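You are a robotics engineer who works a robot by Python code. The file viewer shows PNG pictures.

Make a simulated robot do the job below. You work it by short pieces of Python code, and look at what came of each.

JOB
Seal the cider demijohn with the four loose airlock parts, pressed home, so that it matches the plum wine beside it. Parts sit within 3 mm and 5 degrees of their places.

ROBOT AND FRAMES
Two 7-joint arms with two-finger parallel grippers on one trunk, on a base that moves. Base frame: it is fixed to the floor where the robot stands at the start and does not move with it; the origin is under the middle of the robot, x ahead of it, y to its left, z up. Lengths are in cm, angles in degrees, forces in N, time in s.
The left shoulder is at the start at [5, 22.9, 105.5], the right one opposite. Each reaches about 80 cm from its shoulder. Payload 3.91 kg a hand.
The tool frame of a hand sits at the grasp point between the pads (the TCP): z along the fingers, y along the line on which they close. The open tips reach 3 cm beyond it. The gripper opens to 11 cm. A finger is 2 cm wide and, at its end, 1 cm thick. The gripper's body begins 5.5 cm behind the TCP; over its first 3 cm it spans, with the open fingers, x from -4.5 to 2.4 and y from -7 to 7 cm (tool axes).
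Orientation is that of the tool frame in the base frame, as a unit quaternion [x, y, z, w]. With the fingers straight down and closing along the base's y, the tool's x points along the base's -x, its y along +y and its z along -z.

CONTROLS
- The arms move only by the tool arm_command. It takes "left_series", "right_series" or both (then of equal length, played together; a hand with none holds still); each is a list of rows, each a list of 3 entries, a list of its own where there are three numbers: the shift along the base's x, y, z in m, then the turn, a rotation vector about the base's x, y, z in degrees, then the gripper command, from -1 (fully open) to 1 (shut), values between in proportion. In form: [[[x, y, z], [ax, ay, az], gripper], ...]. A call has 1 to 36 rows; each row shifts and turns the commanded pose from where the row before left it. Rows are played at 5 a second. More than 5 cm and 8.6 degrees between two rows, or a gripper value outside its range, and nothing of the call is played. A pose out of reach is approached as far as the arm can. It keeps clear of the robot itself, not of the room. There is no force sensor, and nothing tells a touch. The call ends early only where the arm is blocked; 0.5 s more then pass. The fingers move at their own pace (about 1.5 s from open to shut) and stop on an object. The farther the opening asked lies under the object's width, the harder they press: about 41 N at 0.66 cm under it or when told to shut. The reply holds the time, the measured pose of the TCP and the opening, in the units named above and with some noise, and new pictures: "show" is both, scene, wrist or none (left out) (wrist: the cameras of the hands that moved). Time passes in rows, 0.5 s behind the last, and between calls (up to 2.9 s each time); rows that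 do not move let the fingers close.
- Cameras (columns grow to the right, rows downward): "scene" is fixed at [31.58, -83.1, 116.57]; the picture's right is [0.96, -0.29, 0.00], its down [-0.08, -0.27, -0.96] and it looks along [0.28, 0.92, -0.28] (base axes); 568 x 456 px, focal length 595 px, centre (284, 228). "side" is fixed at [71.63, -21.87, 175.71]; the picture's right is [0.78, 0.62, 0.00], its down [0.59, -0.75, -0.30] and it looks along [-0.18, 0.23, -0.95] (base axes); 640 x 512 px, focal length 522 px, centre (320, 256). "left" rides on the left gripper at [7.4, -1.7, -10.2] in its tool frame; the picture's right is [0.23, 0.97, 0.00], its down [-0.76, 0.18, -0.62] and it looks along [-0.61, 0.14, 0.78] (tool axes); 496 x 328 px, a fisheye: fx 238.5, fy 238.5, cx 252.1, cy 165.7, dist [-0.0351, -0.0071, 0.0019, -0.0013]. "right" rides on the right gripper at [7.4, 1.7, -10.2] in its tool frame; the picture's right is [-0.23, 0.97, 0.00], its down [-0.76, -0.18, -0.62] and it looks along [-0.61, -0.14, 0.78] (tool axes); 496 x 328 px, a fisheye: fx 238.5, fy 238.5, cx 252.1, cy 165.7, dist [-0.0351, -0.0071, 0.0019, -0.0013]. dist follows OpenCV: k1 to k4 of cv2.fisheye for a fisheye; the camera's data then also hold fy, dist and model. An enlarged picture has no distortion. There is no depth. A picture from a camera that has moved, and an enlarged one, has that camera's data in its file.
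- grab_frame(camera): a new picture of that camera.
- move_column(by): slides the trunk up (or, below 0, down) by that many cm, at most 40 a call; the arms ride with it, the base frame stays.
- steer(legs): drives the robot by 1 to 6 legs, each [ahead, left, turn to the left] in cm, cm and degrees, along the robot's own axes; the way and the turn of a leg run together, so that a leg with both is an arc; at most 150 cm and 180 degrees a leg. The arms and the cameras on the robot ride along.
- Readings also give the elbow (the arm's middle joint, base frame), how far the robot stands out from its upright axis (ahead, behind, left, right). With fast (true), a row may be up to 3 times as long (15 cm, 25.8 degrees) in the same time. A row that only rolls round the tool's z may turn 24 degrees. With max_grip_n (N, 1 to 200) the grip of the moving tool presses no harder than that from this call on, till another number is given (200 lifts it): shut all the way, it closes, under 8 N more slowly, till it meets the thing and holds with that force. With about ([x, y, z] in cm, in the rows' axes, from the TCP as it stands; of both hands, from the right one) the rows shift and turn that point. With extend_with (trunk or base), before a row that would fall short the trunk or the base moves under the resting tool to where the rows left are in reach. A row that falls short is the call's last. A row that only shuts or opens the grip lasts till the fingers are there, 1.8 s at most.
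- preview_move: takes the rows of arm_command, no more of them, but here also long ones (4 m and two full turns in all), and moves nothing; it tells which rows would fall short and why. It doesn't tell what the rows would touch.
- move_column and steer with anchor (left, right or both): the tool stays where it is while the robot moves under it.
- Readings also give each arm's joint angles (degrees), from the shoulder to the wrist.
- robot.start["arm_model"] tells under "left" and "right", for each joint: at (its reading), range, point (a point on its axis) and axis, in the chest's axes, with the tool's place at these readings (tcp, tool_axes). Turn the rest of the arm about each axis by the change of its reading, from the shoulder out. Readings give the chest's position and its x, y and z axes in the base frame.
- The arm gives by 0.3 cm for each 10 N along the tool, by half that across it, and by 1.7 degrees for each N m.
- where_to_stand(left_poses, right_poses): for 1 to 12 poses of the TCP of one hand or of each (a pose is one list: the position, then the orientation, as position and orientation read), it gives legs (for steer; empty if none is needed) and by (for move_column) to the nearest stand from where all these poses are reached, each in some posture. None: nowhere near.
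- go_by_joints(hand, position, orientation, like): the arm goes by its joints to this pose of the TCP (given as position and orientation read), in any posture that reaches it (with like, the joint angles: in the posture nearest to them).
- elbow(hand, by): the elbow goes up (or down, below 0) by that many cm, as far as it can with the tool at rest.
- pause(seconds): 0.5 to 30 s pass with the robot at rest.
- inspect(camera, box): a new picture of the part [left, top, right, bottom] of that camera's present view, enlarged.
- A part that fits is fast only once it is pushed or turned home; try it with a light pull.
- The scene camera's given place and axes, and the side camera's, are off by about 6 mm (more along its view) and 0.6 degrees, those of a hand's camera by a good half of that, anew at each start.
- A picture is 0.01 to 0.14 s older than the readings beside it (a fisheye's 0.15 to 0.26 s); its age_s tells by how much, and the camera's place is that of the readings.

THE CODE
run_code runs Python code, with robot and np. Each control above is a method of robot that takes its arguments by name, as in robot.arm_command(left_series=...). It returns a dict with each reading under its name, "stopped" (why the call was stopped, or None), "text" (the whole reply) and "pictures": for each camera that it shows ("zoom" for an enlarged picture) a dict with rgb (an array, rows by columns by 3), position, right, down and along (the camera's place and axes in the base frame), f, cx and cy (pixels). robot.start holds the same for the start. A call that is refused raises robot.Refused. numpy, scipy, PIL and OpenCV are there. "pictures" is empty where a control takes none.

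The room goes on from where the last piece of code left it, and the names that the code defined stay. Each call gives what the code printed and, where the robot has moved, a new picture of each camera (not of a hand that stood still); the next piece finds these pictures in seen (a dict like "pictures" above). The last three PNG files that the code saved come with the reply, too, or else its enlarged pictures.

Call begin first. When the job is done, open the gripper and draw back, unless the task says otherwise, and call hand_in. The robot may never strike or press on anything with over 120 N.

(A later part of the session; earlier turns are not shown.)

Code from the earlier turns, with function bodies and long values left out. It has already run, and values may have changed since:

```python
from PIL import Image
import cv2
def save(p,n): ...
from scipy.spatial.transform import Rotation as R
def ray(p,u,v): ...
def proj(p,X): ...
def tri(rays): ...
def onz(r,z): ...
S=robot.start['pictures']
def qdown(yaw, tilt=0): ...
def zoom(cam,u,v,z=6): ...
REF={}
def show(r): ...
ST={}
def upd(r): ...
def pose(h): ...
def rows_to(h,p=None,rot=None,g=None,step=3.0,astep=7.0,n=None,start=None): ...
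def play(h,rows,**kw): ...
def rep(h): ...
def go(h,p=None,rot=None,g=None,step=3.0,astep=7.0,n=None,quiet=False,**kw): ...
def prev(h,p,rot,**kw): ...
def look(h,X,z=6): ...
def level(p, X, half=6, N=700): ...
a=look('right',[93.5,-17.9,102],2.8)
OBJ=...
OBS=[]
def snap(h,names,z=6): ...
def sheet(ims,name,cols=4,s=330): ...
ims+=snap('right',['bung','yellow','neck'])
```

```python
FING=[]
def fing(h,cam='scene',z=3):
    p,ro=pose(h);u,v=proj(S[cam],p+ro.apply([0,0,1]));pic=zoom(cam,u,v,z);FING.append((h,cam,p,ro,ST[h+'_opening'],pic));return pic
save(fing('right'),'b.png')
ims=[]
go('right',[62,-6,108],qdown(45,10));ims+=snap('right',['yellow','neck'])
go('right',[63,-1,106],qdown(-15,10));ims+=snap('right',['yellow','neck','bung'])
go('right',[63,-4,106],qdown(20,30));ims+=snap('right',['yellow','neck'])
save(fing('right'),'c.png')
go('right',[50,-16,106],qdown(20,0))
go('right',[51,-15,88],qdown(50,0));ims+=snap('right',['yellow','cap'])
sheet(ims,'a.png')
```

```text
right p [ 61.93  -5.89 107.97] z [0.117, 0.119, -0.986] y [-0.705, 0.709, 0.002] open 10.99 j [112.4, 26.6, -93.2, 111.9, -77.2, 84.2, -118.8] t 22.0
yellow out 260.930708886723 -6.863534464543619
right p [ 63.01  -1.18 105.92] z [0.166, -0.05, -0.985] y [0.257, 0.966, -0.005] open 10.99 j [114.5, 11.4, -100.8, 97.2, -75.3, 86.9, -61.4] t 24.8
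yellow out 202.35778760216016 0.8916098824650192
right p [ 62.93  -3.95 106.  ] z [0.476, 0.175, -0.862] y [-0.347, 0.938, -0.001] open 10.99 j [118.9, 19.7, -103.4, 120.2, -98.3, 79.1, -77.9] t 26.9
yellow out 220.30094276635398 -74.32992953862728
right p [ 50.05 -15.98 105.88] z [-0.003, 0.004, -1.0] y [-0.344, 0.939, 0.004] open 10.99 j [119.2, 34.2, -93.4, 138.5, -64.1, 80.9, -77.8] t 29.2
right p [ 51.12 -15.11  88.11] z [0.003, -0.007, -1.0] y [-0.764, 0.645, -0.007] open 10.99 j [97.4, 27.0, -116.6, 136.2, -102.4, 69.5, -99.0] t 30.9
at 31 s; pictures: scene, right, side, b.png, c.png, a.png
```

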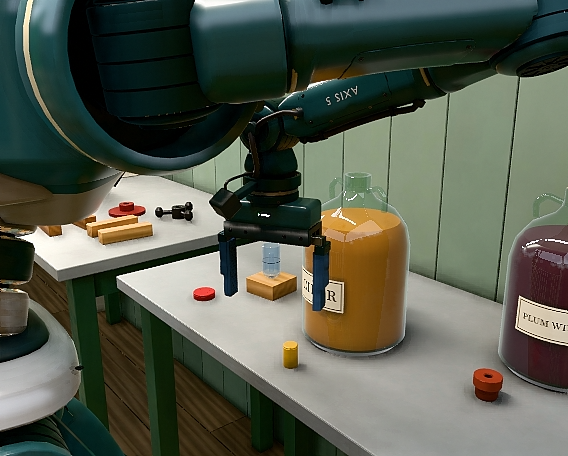

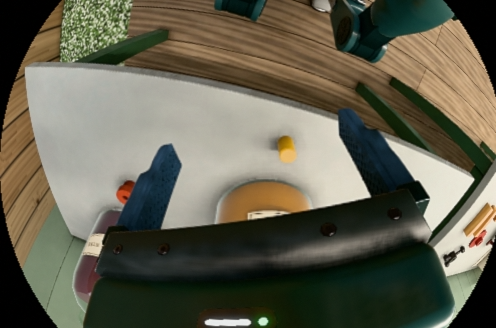

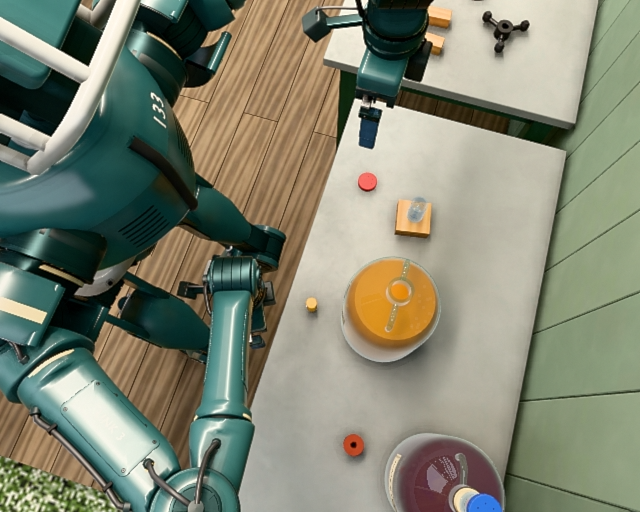

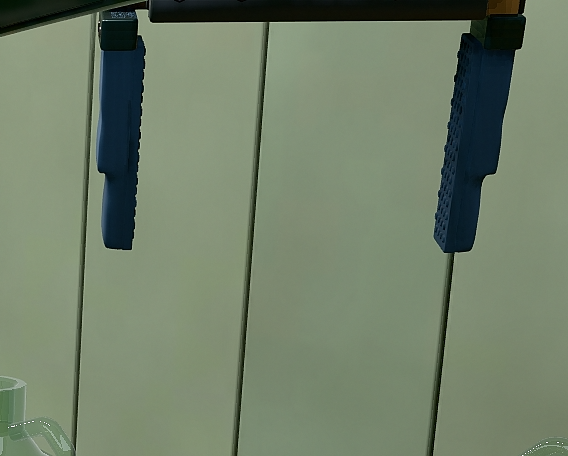

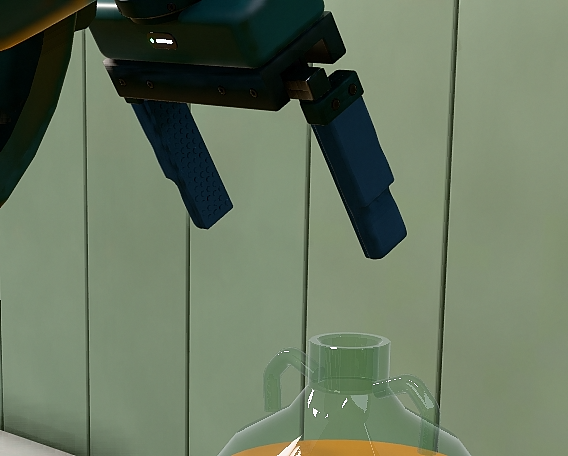

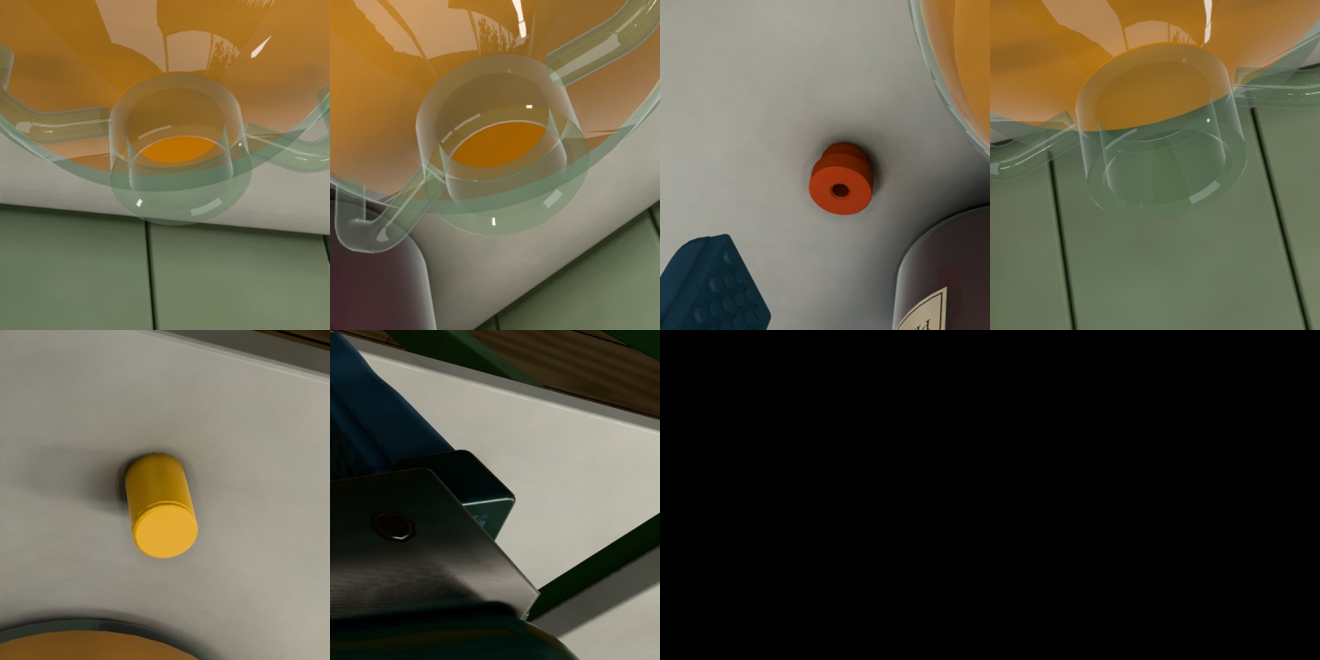

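```python
save(fing('right'),'b.png')
OBS.pop()  # cap hidden
go('right',[66,-28,95],qdown(15,0))
ims=[]
go('left',[44,18,100],qdown(21,0));ims+=snap('left',['cap','vessel','yellow'])
go('left',[42,20,88],qdown(21,0));ims+=snap('left',['cap','vessel'])
save(fing('left'),'c.png')
go('left',[46,13,88],qdown(65,0));ims+=snap('left',['cap','vessel'])
go('left',[44,24,88],qdown(-30,0));ims+=snap('left',['cap','vessel','yellow'])
go('left',[48,6,90],qdown(-30,0));ims+=snap('left',['yellow','bung'])
sheet(ims,'a.png')
```

```text
right p [ 65.88 -27.94  95.06] z [0.001, 0.008, -1.0] y [-0.264, 0.965, 0.008] open 10.99 j [110.4, 66.4, -117.0, 128.7, -88.7, 78.1, -114.1] t 33.3
left p [ 44.11  17.85 100.09] z [0.002, -0.002, -1.0] y [-0.36, 0.933, -0.002] open 11.0 j [100.3, 70.4, -92.8, 136.9, -82.6, 92.2, -113.3] t 35.2
left p [41.97 19.94 87.93] z [0.002, 0.0, -1.0] y [-0.36, 0.933, -0.0] open 11.0 j [86.1, 75.3, -106.6, 136.2, -105.7, 76.7, -117.0] t 37.8
left p [45.94 13.05 88.2 ] z [-0.006, -0.006, -1.0] y [-0.905, 0.425, 0.003] open 11.0 j [84.4, 57.3, -103.6, 133.8, -104.7, 78.9, -57.8] t 40.2
left p [44.19 23.63 87.95] z [0.003, -0.005, -1.0] y [0.459, 0.889, -0.003] open 11.0 j [108.3, 72.6, -129.8, 128.1, -99.6, 68.9, -172.8] t 44.3
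vessel out 268.6533852942946 216.42358195942074
left p [47.95  5.96 89.91] z [0.001, 0.004, -1.0] y [0.499, 0.867, 0.004] open 11.0 j [100.5, 37.4, -115.9, 132.5, -97.1, 70.3, -136.4] t 46.8
bung out 175.22881672586493 248.4345275327256
at 47 s; pictures: scene, right, left, side, b.png, c.png, a.png
```

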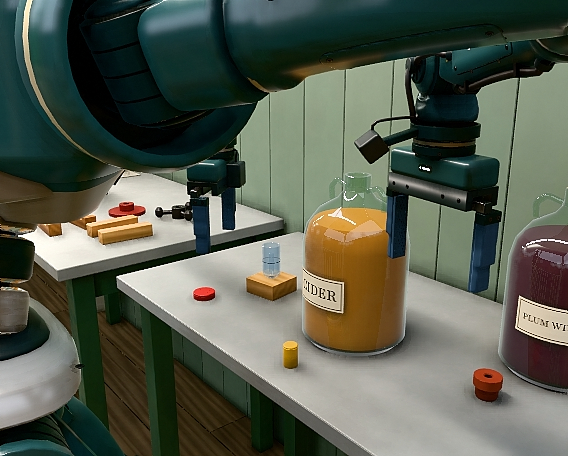

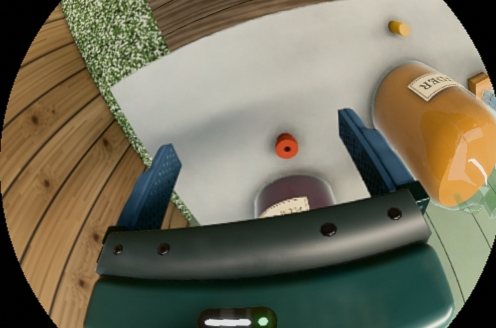

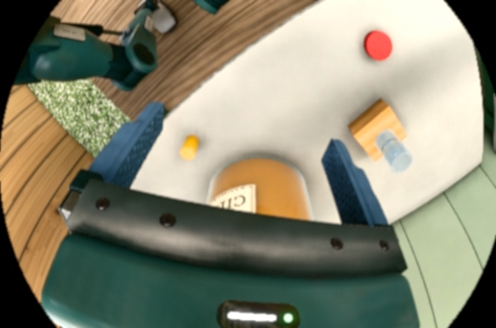

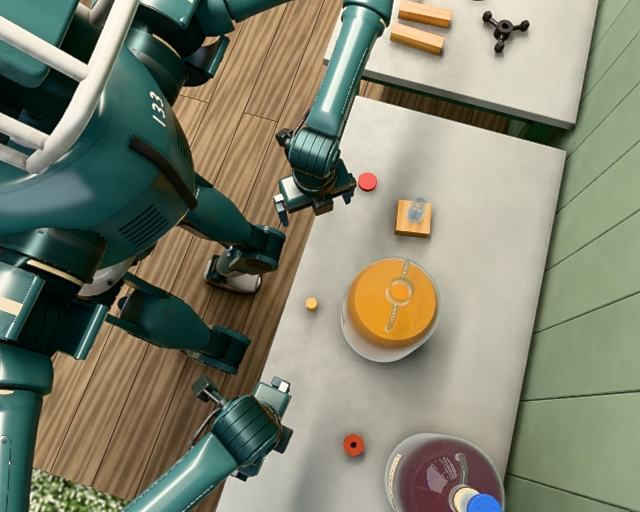

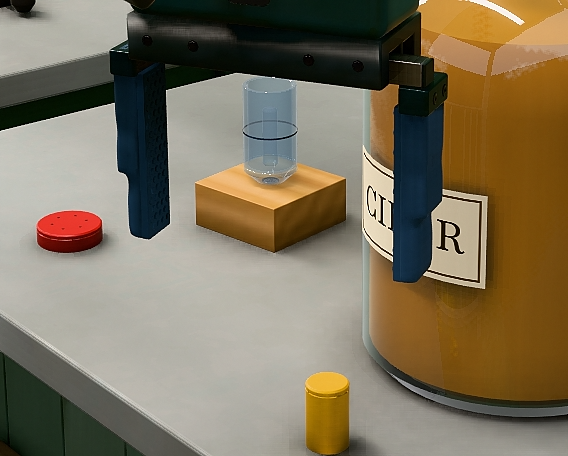

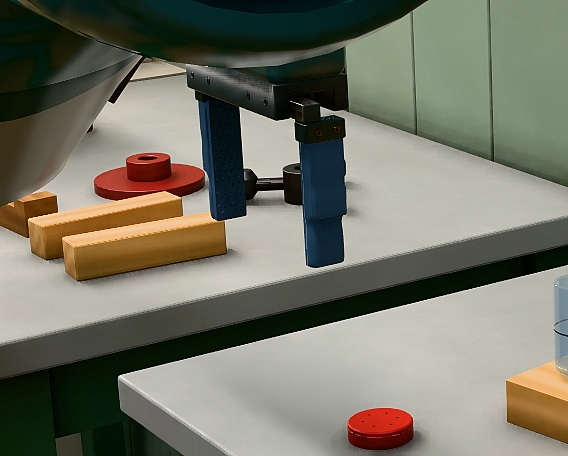

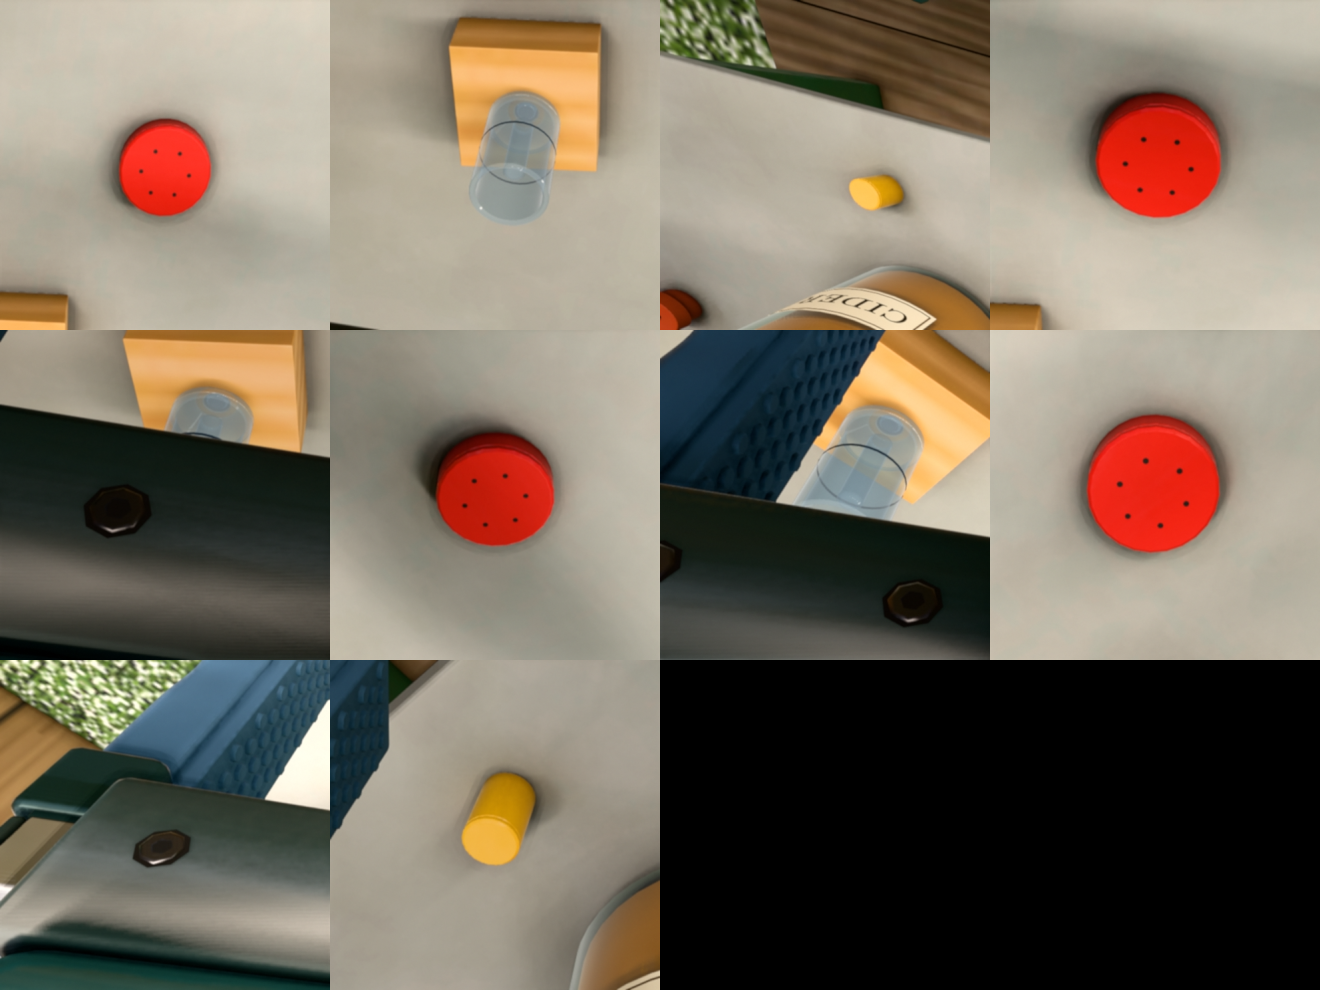

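```python
print([(i,o[0],o[1]) for i,o in enumerate(OBS)])
ims=[]
go('left',[52,20,92],qdown(10,10));ims+=snap('left',['vessel'])
go('left',[54,14,90],qdown(50,10));ims+=snap('left',['vessel'])
go('left',[53,12,108],qdown(0,15));ims+=snap('left',['vessel','neck','yellow','bung'])
go('left',[60,8,104],qdown(-30,40));ims+=snap('left',['neck','bung'])
sheet(ims,'a.png')
```

```text
[(0, 'right', 'bung'), (1, 'right', 'bung'), (2, 'right', 'bung'), (3, 'right', 'yellow'), (4, 'right', 'bung'), (5, 'right', 'yellow'), (6, 'right', 'neck'), (7, 'right', 'neck'), (8, 'right', 'neck'), (9, 'right', 'bung'), (10, 'right', 'neck'), (11, 'right', 'yellow'), (12, 'left', 'cap'), (13, 'left', 'vessel'), (14, 'left', 'yellow'), (15, 'left', 'cap'), (16, 'left', 'vessel'), (17, 'left', 'cap'), (18, 'left', 'vessel'), (19, 'left', 'cap'), (20, 'left', 'yellow'), (21, 'left', 'yellow')]
left p [52.06 20.12 92.13] z [0.169, 0.029, -0.985] y [-0.178, 0.984, -0.001] open 11.0 j [103.7, 61.8, -116.6, 125.8, -101.6, 68.6, -125.1] t 48.9
left p [54.08 13.81 90.04] z [0.113, 0.13, -0.985] y [-0.765, 0.644, -0.003] open 11.0 j [99.6, 44.3, -115.2, 123.7, -104.3, 74.1, -69.4] t 51.2
left p [ 53.01  12.16 107.92] z [0.26, 0.004, -0.966] y [-0.003, 1.0, 0.004] open 11.0 j [118.6, 52.5, -98.5, 128.8, -80.0, 82.0, -124.9] t 53.9
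yellow out 165.85324853751064 4.565434240576678
left p [ 60.23   7.97 103.93] z [0.556, -0.324, -0.765] y [0.505, 0.863, 0.001] open 11.0 j [104.8, 55.2, -100.1, 128.6, -99.8, 49.7, -151.8] t 56.6
at 57 s; pictures: scene, left, side, a.png
```

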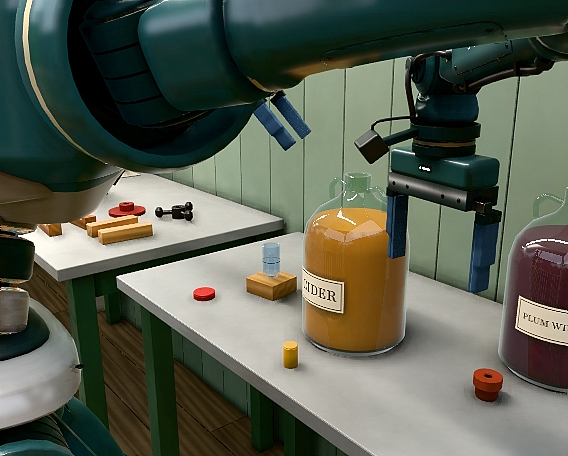

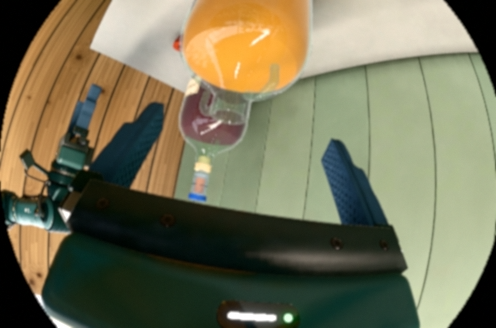

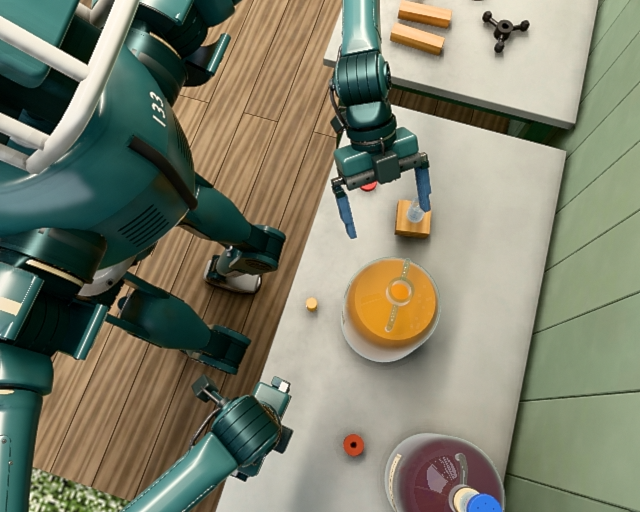

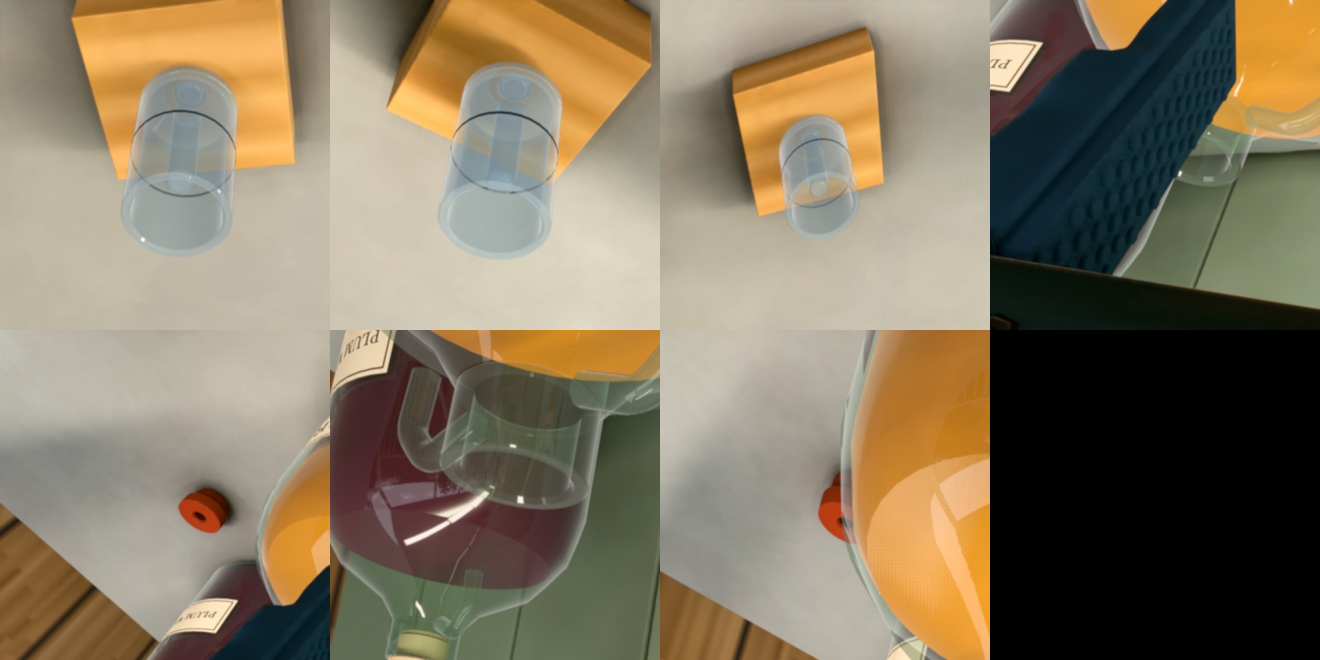

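```python
from scipy.optimize import least_squares
CAL={c:np.zeros(6) for c in('scene','side','left','right')}
def cor(p,c,cal=None):
    cal=CAL[c] if cal is None else cal
    M=np.stack([p['right'],p['down'],p['along']],1);U,_,Vt=np.linalg.svd(M);M=U@Vt
    q=dict(p);q['position']=np.array(p['position'])+M@cal[:3];M2=M@R.from_rotvec(np.radians(cal[3:])).as_matrix()
    q['right'],q['down'],q['along']=M2.T;return q
TH=np.linspace(0,2*np.pi,24,endpoint=False);DIRS=np.stack([np.cos(TH),np.sin(TH)],1)
def mask(p,n,X=None):
    im=cv2.GaussianBlur(p['rgb'],(3,3),0).astype(float);r_,g_,b_=im[...,0],im[...,1],im[...,2]
    if n=='yellow': m=((r_-b_)/(r_+10)>0.42)&(g_>0.55*r_)
    else: m=((r_-g_)/(r_+10)>0.36)
    m=cv2.morphologyEx(m.astype(np.uint8),cv2.MORPH_OPEN,np.ones((3,3)))
    k,lab,st,ce=cv2.connectedComponentsWithStats(m)
    c=proj(p,OBJ[n] if X is None else X)
    j=min([i for i in range(1,k) if st[i,4]>500],key=lambda i:np.linalg.norm(ce[i]-c))
    return lab==j
def support(m):
    v,u=np.nonzero(m);return ((np.stack([u,v],1)+0.5)@DIRS.T).max(0)+0.3
A64=np.linspace(0,2*np.pi,72,endpoint=False)
def circ(c,r,ax=None):
    P=np.stack([r*np.cos(A64),r*np.sin(A64),0*A64],1)
    if ax is not None: P=ax.apply(P)
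    return np.array(c)+P
SIL=[]
use=[0,1,2,4,5,9,11,12,14,15,17,19,21,26]
for i in use:
    h,n,p=OBS[i];SIL.append((h,n,p,support(mask(p,n))))
for n in('bung','yellow','cap'):
    for c,p in zip(('scene','side'),REF[n]): SIL.append((c,n,p,support(mask(p,n))))
def ringpts(p):
    g=p['rgb'].astype(float).mean(2);bh=cv2.morphologyEx(g,cv2.MORPH_BLACKHAT,np.ones((9,9)))
    v,u=np.nonzero(bh>32);return np.stack([u,v],1)+0.5
RING=[]
for c,p in [('scene',REF['vessel'][0]),('side',REF['vessel'][1])]+[(OBS[i][0],OBS[i][2]) for i in(13,22,23,24)]:
    pts=ringpts(p);RING.append([c,p,pts])
ims=[]
for c,p,pts in RING:
    im=p['rgb'].copy();im[pts[:,1].astype(int),pts[:,0].astype(int)]=(255,0,0);ims.append(im)
sheet(ims,'a.png',3,420)
names=['bx','by','yx','yy','cx','cy','tz','bR','bH','bh','br','yR','yH','cR','cH']
x0=np.array([79.4,-21.8,56.4,-5.7,48.4,23.4,71,1.85,3.1,1.7,1.45,1.03,3.4,2.0,1.3])
def model(n,d):
    t=d['tz']
    if n=='bung': L=[(d['bH'],d['bR']-.03),(d['bH']-.04,d['bR']),(d['bh'],d['bR']),(.3,d['br']),(0.03,d['br']-.15)];c=(d['bx'],d['by'])
    if n=='yellow': L=[(d['yH'],d['yR']-.08),(d['yH']-.08,d['yR']),(0,d['yR'])];c=(d['yx'],d['yy'])
    if n=='cap': L=[(d['cH'],d['cR']-.08),(d['cH']-.08,d['cR']),(0,d['cR'])];c=(d['cx'],d['cy'])
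    return np.vstack([circ((*c,t+z),r) for z,r in L])
CN=['scene','side','left','right']
def res(x,verbose=False):
    d=dict(zip(names,x));cal={c:x[len(names)+6*i:len(names)+6*i+6] for i,c in enumerate(CN)};out=[]
    for c,n,p,s in SIL:
        q=cor(p,c,cal[c]);P=model(n,d);D=(P.mean(0)-q['position'])@q['along']
        e=((proj(q,P)@DIRS.T).max(0)-s)*D/q['f']
        if verbose: print(c,n,'rms %.3f'%e.std(),(DIRS.T@e/12).round(3))
        out.append(e/0.1)
    for c in CN:
        sg=(.6,.6,.9,.6,.6,.6) if c in('scene','side') else (.3,.3,.4,.35,.35,.35)
        out.append(cal[c]/np.array(sg))
    return np.concatenate(out)
sol=least_squares(res,np.concatenate([x0,np.zeros(24)]),loss='soft_l1')
res(sol.x,True);print(dict(zip(names,sol.x.round(2).tolist())));print(sol.x[len(names):].reshape(4,6))
```

```text
right bung rms 0.025 [-0.01  0.03]
right bung rms 0.010 [ 0.01 -0.  ]
right bung rms 0.018 [-0. -0.]
right bung rms 0.018 [0.01 0.01]
right yellow rms 0.023 [ 0.01 -0.01]
right bung rms 0.016 [-0.01 -0.01]
right yellow rms 0.026 [ 0.02 -0.02]
left cap rms 0.078 [0.02 0.11]
left yellow rms 0.063 [-0.08  0.02]
left cap rms 0.027 [0.03 0.03]
left cap rms 0.050 [ 0.02 -0.07]
left cap rms 0.032 [-0.04  0.01]
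left yellow rms 0.053 [ 0.03 -0.07]
left bung rms 0.027 [ 0.03 -0.01]
scene bung rms 0.013 [-0.  0.]
side bung rms 0.019 [-0.02  0.01]
scene yellow rms 0.010 [ 0.01 -0.01]
side yellow rms 0.036 [ 0.05 -0.01]
scene cap rms 0.018 [-0.  0.]
side cap rms 0.019 [-0.02 -0.01]
{'bx': 79.28, 'by': -21.69, 'yx': 56.31, 'yy': -5.75, 'cx': 48.19, 'cy': 23.64, 'tz': 70.21, 'bR': 1.9, 'bH': 3.25, 'bh': 1.9, 'br': 1.48, 'yR': 1.11, 'yH': 3.44, 'cR': 2.11, 'cH': 1.11}
[[ 0.4   0.15  1.56 -0.53 -0.07  0.17]
 [ 0.03  0.08 -0.52  0.2  -0.24 -0.39]
 [ 0.38  0.11 -0.24  0.23 -0.14 -0.7 ]
 [-0.07 -0.23 -0.42  0.61 -0.14 -0.09]]
at 57 s; pictures: a.png
```

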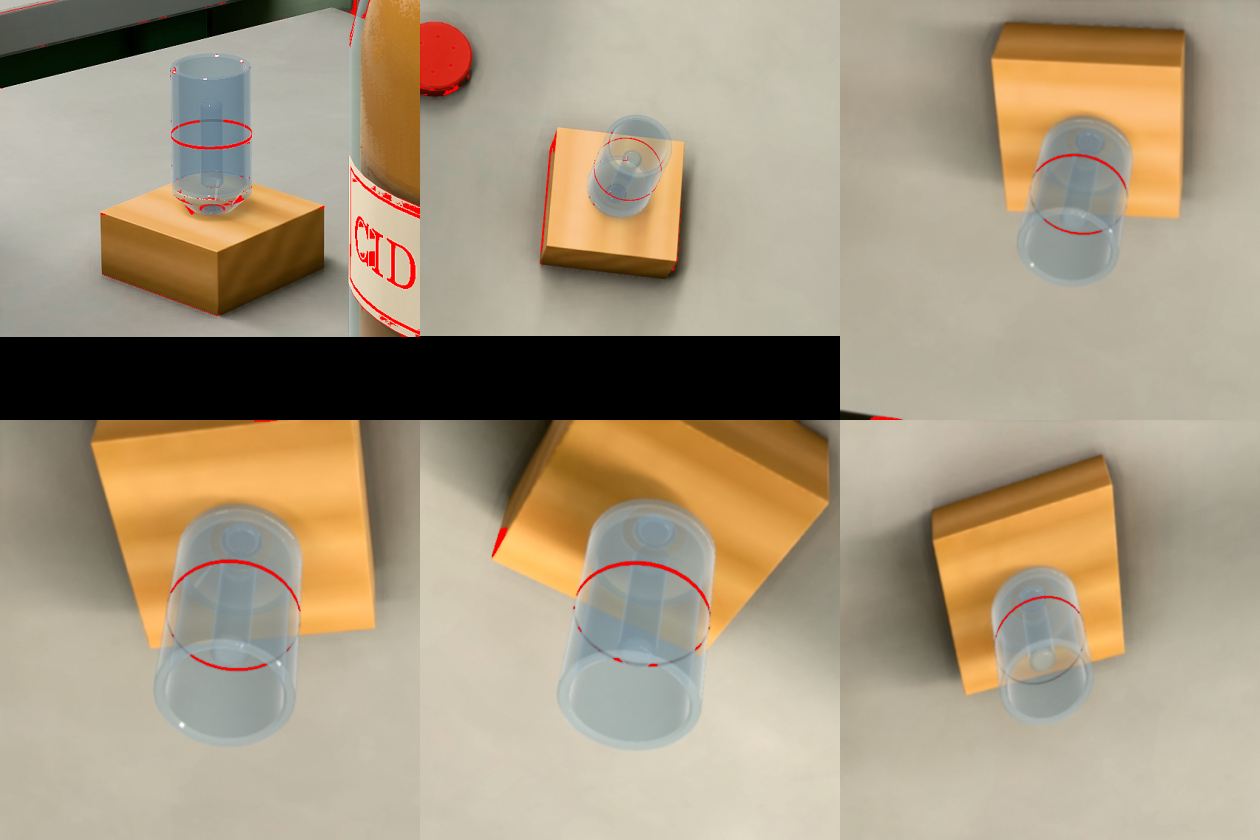

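```python
def setcal(x):
    for i,c in enumerate(CN): CAL[c]=x[len(names)+6*i:len(names)+6*i+6].copy()
setcal(sol.x)
def rays(q,pts):
    d=np.stack([(pts[:,0]-q['cx'])/q['f'],(pts[:,1]-q['cy'])/q['f'],np.ones(len(pts))],1)@np.stack([q['right'],q['down'],q['along']]);return d
def circres(q,pts,c,r):
    # image distance (in cm) of pts from a level circle
    a=np.linspace(0,2*np.pi,361);P=np.array(c)+np.stack([r*np.cos(a),r*np.sin(a),0*a],1);uv=proj(q,P)
    D=(np.array(c)-q['position'])@q['along']
    dd=np.linalg.norm(pts[:,None]-uv[None,:-1],axis=2);j=dd.argmin(1)
    t=uv[j+1]-uv[j];t/=np.linalg.norm(t,axis=1)[:,None];e=pts-uv[j]
    return (e[:,0]*t[:,1]-e[:,1]*t[:,0])*D/q['f']
boxes=[(228,160,342,206),(250,195,385,320),(180,170,350,290),(190,150,365,305),(175,160,350,300),(185,200,290,320)]
RG=[]
for (c,p,pts),b in zip(RING,boxes):
    k=(pts[:,0]>b[0])&(pts[:,0]<b[2])&(pts[:,1]>b[1])&(pts[:,1]<b[3]);pts=pts[k];RG.append((c,p,pts[::max(1,len(pts)//30)]))
f=lambda x:np.concatenate([circres(cor(p,c),pts,x[:3],x[3]) for c,p,pts in RG])
s=least_squares(f,[61.1,21.8,77,1.7],loss='soft_l1',f_scale=.05);print('ring',s.x,[circres(cor(p,c),pts,s.x[:3],s.x[3]).std().round(3) for c,p,pts in RG]);ring0=s.x
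def draw(p,c,curves,col=(255,0,0),up=1):
    im=cv2.resize(p['rgb'],None,fx=up,fy=up,interpolation=cv2.INTER_CUBIC);q=cor(p,c)
    for P in curves:
        uv=proj(q,P)*up-0.5;cv2.polylines(im,[np.round(uv*16).astype(np.int32)],True,col,1,cv2.LINE_AA,4)
    return im
def fingers(p,ro,op):
    return [p+ro.apply(np.array([[-1,s*op/2,3],[1,s*op/2,3],[1,s*op/2,-2],[-1,s*op/2,-2]])) for s in(-1,1)]
Image.fromarray(np.vstack([np.hstack([draw(f[5],f[1],fingers(*f[2:5])) for f in FING[k:k+2]]) for k in(0,2)])).save('b.png')
NK=[('scene',REF['neck'][0]),('side',REF['neck'][1])]+[(OBS[i][0],OBS[i][2]) for i in(7,8,10,27)]
N0=np.array([69.1,0.45,97.5])
sheet([draw(p,c,[circ(N0,2.05),circ(N0,1.5)]) for c,p in NK],'a.png',3,496)
```

```text
ring [61.17 22.32 76.69  1.8 ] [np.float64(0.04), np.float64(0.229), np.float64(0.09), np.float64(0.062), np.float64(0.032), np.float64(0.032)]
at 57 s; pictures: b.png, a.png
```

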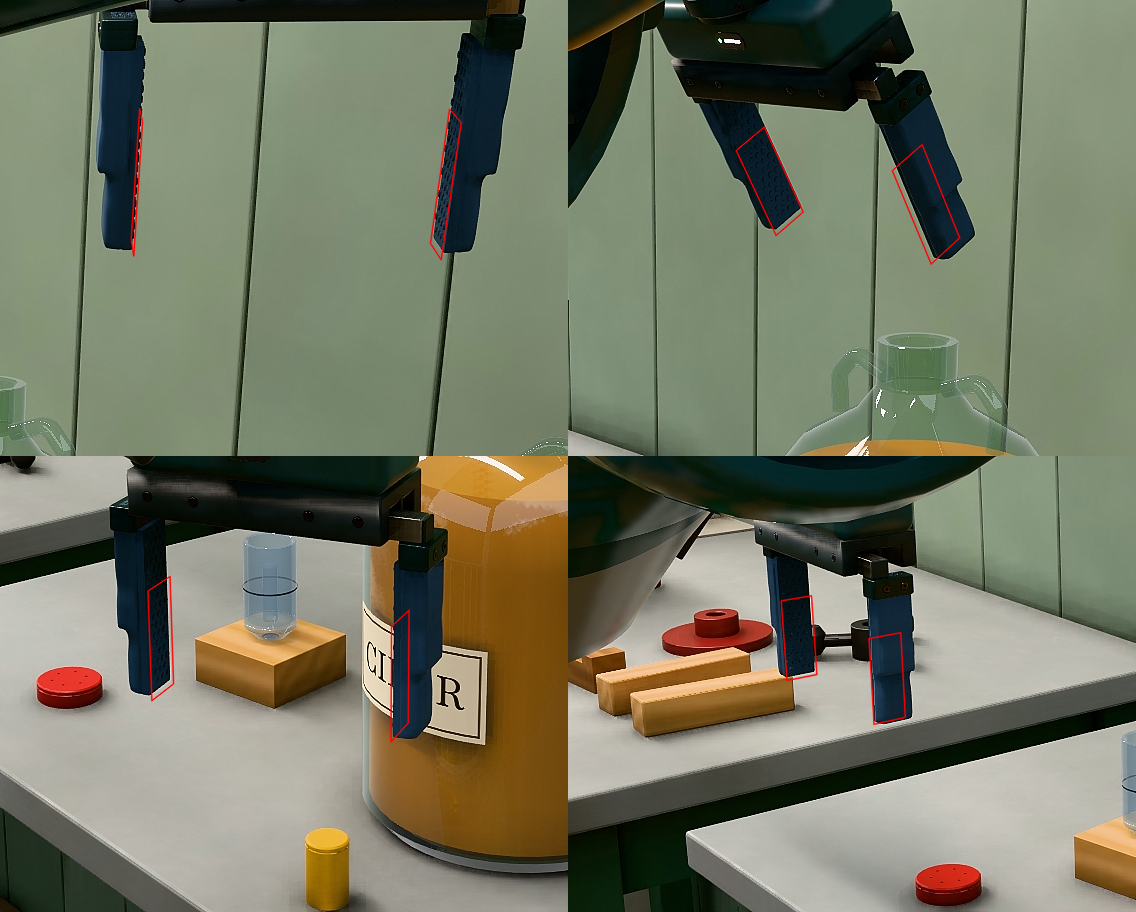

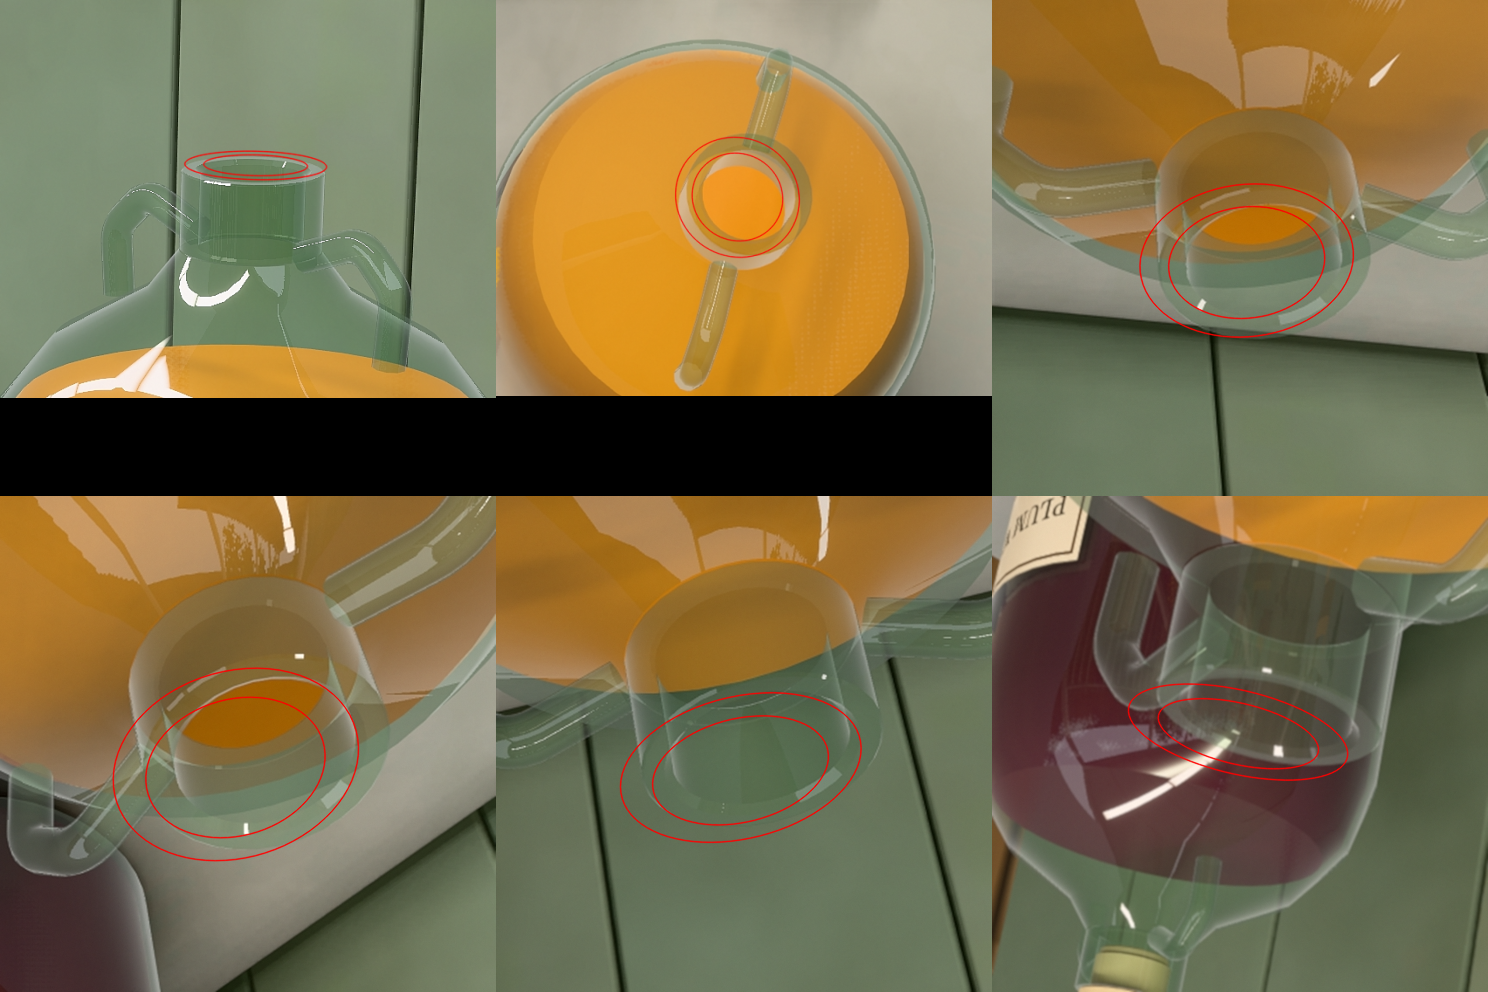

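```python
k=568/496
NP=[np.array([(182,168),(324,170),(253,183),(253,153.5)])*k,
 np.array([(247,251.5),(407,251.5),(327,173),(327,330)]),
 np.array([(1157,262),(1369,258),(1260,336)])-(992,0),
 np.array([(144,775),(390,735),(250,850)])-(0,496),
 np.array([(640,770),(881,735),(745,826)])-(496,496),
 np.array([(1160,705),(1380,740),(1310,765),(1230,677)])-(992,496)]
nb=len(sol.x)
def res2(x,verbose=False):
    out=[res(x[:nb],verbose)];cal={c:x[len(names)+6*i:len(names)+6*i+6] for i,c in enumerate(CN)}
    rg=x[nb:nb+4];nk=x[nb+4:nb+8]
    for c,p,pts in RG:
        e=circres(cor(p,c,cal[c]),pts,rg[:3],rg[3]);out.append(e/.1*np.sqrt(24/len(e)))
        if verbose:print('ring',c,e.std().round(3))
    for (c,p),pts in zip(NK,NP):
        e=circres(cor(p,c,cal[c]),pts.astype(float),nk[:3],nk[3]);out.append(e/.1*np.sqrt(24/len(e)))
        if verbose:print('neck',c,e.round(2))
    return np.concatenate(out)
sol2=least_squares(res2,np.concatenate([sol.x,ring0,[69.1,.85,97.3,2.05]]),loss='soft_l1',max_nfev=30)
res2(sol2.x,True);DM=dict(zip(names,sol2.x.round(2).tolist()));print(DM);print(sol2.x[len(names):nb].reshape(4,6),sol2.x[nb:])
setcal(sol2.x);N0=sol2.x[nb+4:nb+7];nR=sol2.x[nb+7];V0=sol2.x[nb:nb+3]
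sheet([draw(p,c,[circ(N0,nR),circ(N0,1.5)]) for c,p in NK],'a.png',3,496)
Image.fromarray(np.vstack([np.hstack([draw(f[5],f[1],fingers(*f[2:5])) for f in FING[k:k+2]]) for k in(0,2)])).save('b.png')
```

```text
right bung rms 0.024 [-0.01  0.03]
right bung rms 0.012 [ 0.01 -0.  ]
right bung rms 0.020 [-0.   -0.01]
right bung rms 0.019 [0.01 0.02]
right yellow rms 0.023 [ 0.01 -0.01]
right bung rms 0.017 [-0.02 -0.  ]
right yellow rms 0.037 [ 0.02 -0.04]
left cap rms 0.029 [0.01 0.03]
left yellow rms 0.125 [-0.14  0.1 ]
left cap rms 0.038 [0.03 0.04]
left cap rms 0.058 [ 0.02 -0.08]
left cap rms 0.033 [-0.04  0.01]
left yellow rms 0.064 [ 0.05 -0.08]
left bung rms 0.042 [ 0.03 -0.04]
scene bung rms 0.020 [ 0.02 -0.01]
side bung rms 0.014 [-0.01  0.01]
scene yellow rms 0.013 [-0.02 -0.  ]
side yellow rms 0.027 [0.03 0.01]
scene cap rms 0.023 [-0.   -0.01]
side cap rms 0.019 [ 0.   -0.02]
ring scene 0.037
ring side 0.225
ring left 0.05
ring left 0.045
ring left 0.026
ring left 0.022
neck scene [-0.    0.01  0.03 -0.04]
neck side [-0.    0.01 -0.   -0.03]
neck right [ 0.02 -0.04  0.07]
neck right [ 0.02 -0.03 -0.08]
neck right [-0.07  0.04  0.09]
neck left [ 0.01 -0.01  0.09  0.06]
{'bx': 79.29, 'by': -21.69, 'yx': 56.29, 'yy': -5.76, 'cx': 48.2, 'cy': 23.67, 'tz': 70.03, 'bR': 1.9, 'bH': 3.25, 'bh': 1.91, 'br': 1.48, 'yR': 1.11, 'yH': 3.46, 'cR': 2.12, 'cH': 1.09}
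[[ 0.54  0.25  1.71 -0.59 -0.13  0.26]
 [ 0.03 -0.22 -0.42  0.03 -0.24 -0.37]
 [ 0.44 -0.22 -0.27 -0.24 -0.26 -0.44]
 [-0.09 -0.27 -0.29  0.71 -0.12 -0.11]] [61.26 22.38 76.46  1.78 69.29  0.95 97.05  2.07]
at 57 s; pictures: a.png, b.png
```

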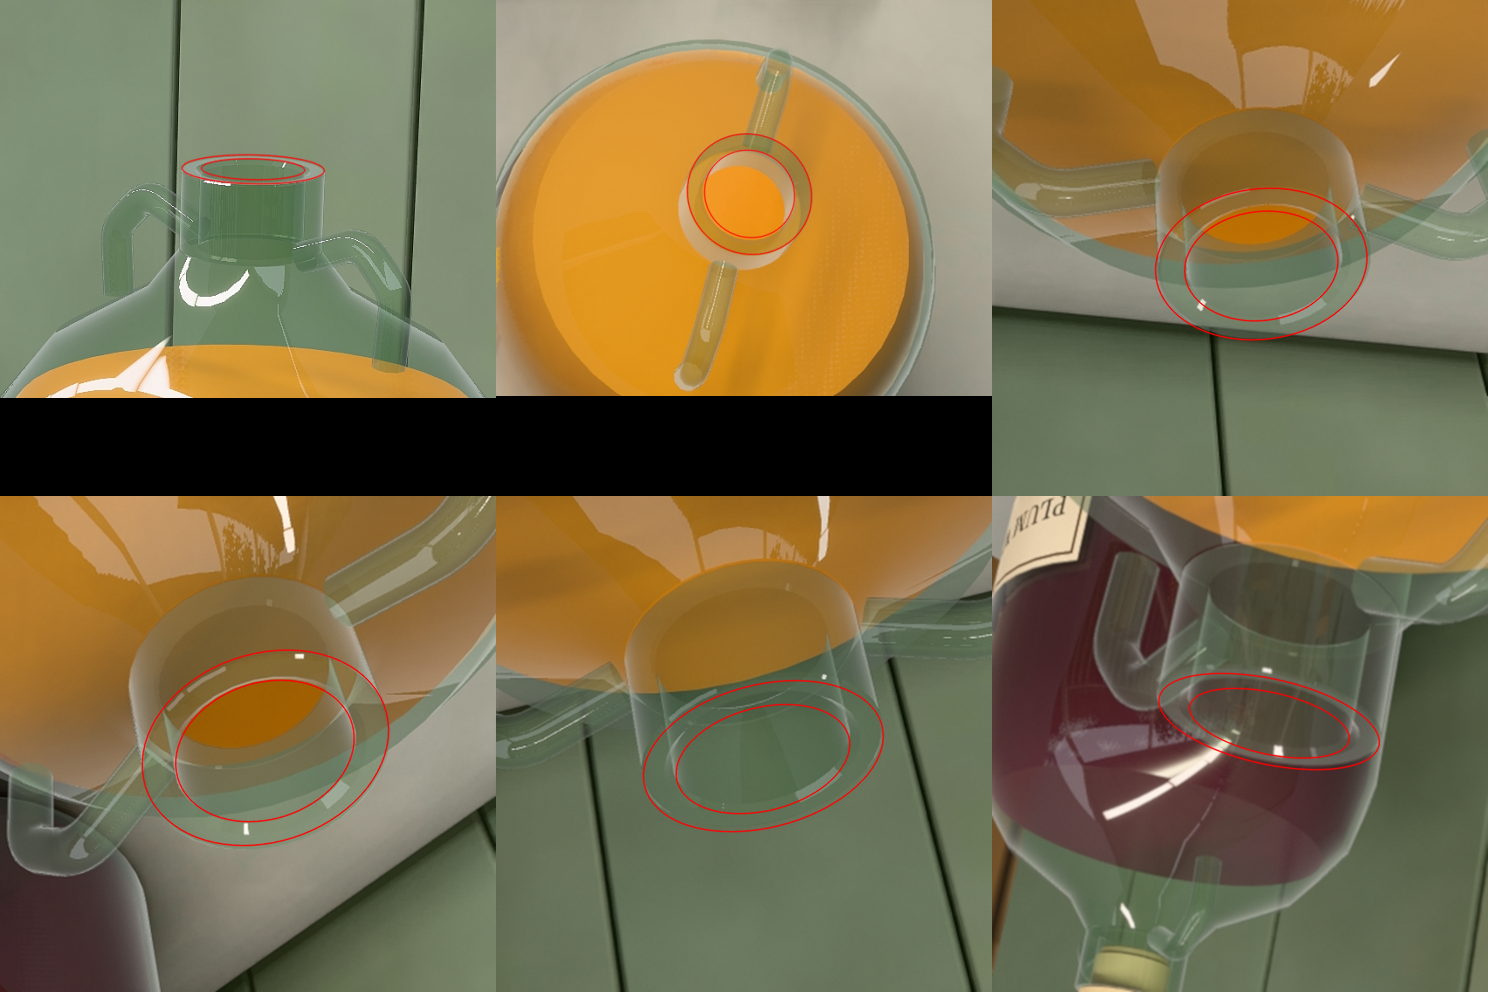

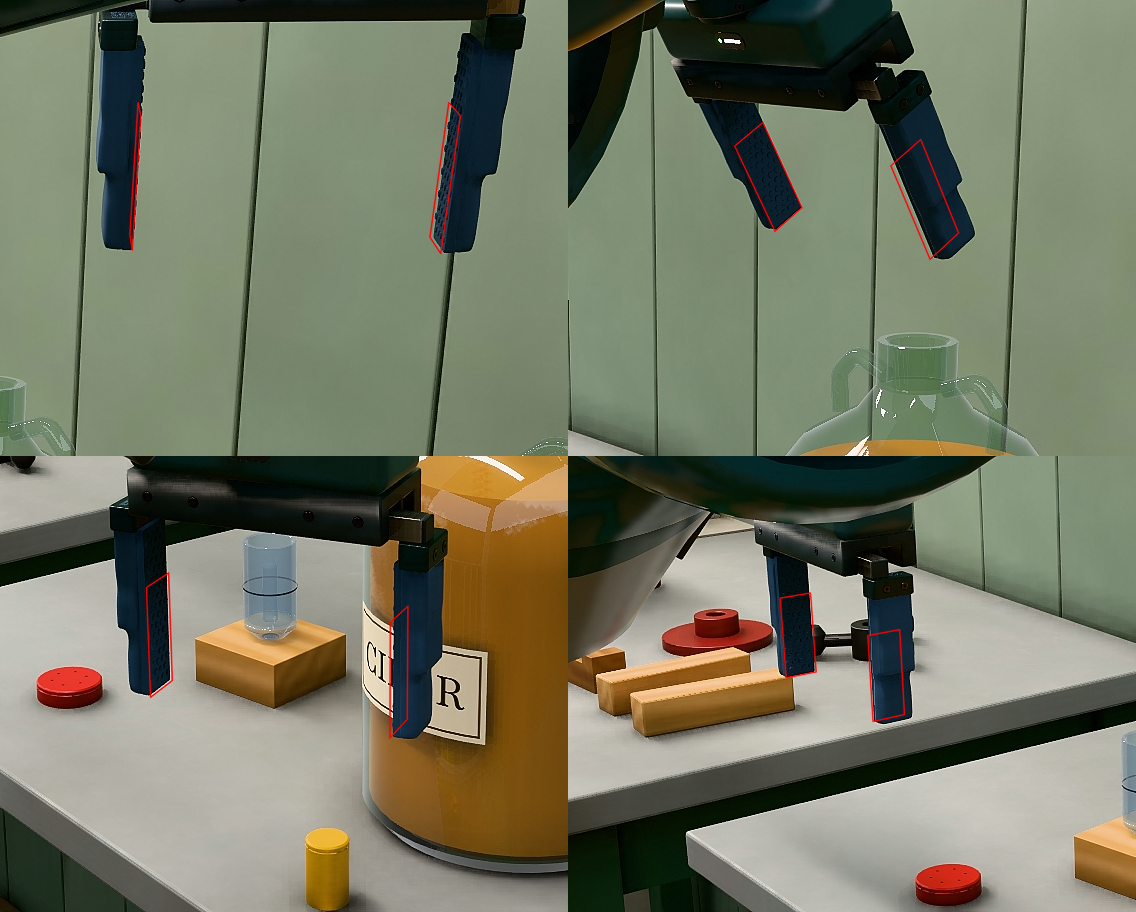

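```python
def gv(op): return 1-2*op/11
go('left',[48,24,104],qdown(21,0))
B=np.array([79.29,-21.69,73.28])
go('right',[79.29,-21.69,84],qdown(15,0),g=gv(6.5))
for i in range(5):
    upd(robot.pause(seconds=0.5));rep('right')
print(robot.grab_frame(camera='right').keys())
rows=rows_to('right',[79.29,-21.69,75.2],None,step=40)+[[[0,0,.32],[0,0,0],0],[[-.10,.226,0],[0,0,0],0],[[0,0,-.07],[0,0,0],0]]
print(robot.preview_move(right_series=rows)['text'])
```

```text
left p [ 48.02  23.99 104.03] z [-0.006, -0.001, -1.0] y [-0.36, 0.933, 0.001] open 11.0 j [113.8, 69.7, -102.6, 121.8, -77.8, 94.2, -128.2] t 59.7
right p [ 79.21 -21.71  83.84] z [0.003, -0.008, -1.0] y [-0.256, 0.967, -0.008] open 6.51 j [92.2, 42.2, -118.0, 88.5, -87.7, 63.8, -128.5] t 61.7
right p [ 79.21 -21.71  83.86] z [0.006, -0.003, -1.0] y [-0.256, 0.967, -0.005] open 6.51 j [92.3, 42.3, -118.0, 88.6, -87.8, 63.8, -128.4] t 62.2
right p [ 79.21 -21.71  83.86] z [0.006, -0.003, -1.0] y [-0.256, 0.967, -0.005] open 6.51 j [92.3, 42.3, -118.0, 88.6, -87.8, 63.8, -128.4] t 62.7
right p [ 79.21 -21.72  83.86] z [0.006, -0.003, -1.0] y [-0.256, 0.967, -0.005] open 6.51 j [92.3, 42.3, -118.0, 88.6, -87.8, 63.8, -128.4] t 63.2
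right p [ 79.2  -21.71  83.86] z [0.006, -0.003, -1.0] y [-0.256, 0.967, -0.005] open 6.51 j [92.3, 42.3, -118.0, 88.6, -87.8, 63.8, -128.4] t 63.8
right p [ 79.2  -21.71  83.86] z [0.006, -0.003, -1.0] y [-0.256, 0.967, -0.005] open 6.51 j [92.3, 42.3, -118.0, 88.6, -87.8, 63.8, -128.4] t 64.3
dict_keys(['stopped', 'text', 'taken', 'pictures'])
every row is in reach
at 64 s; pictures: scene, right, left, side
```

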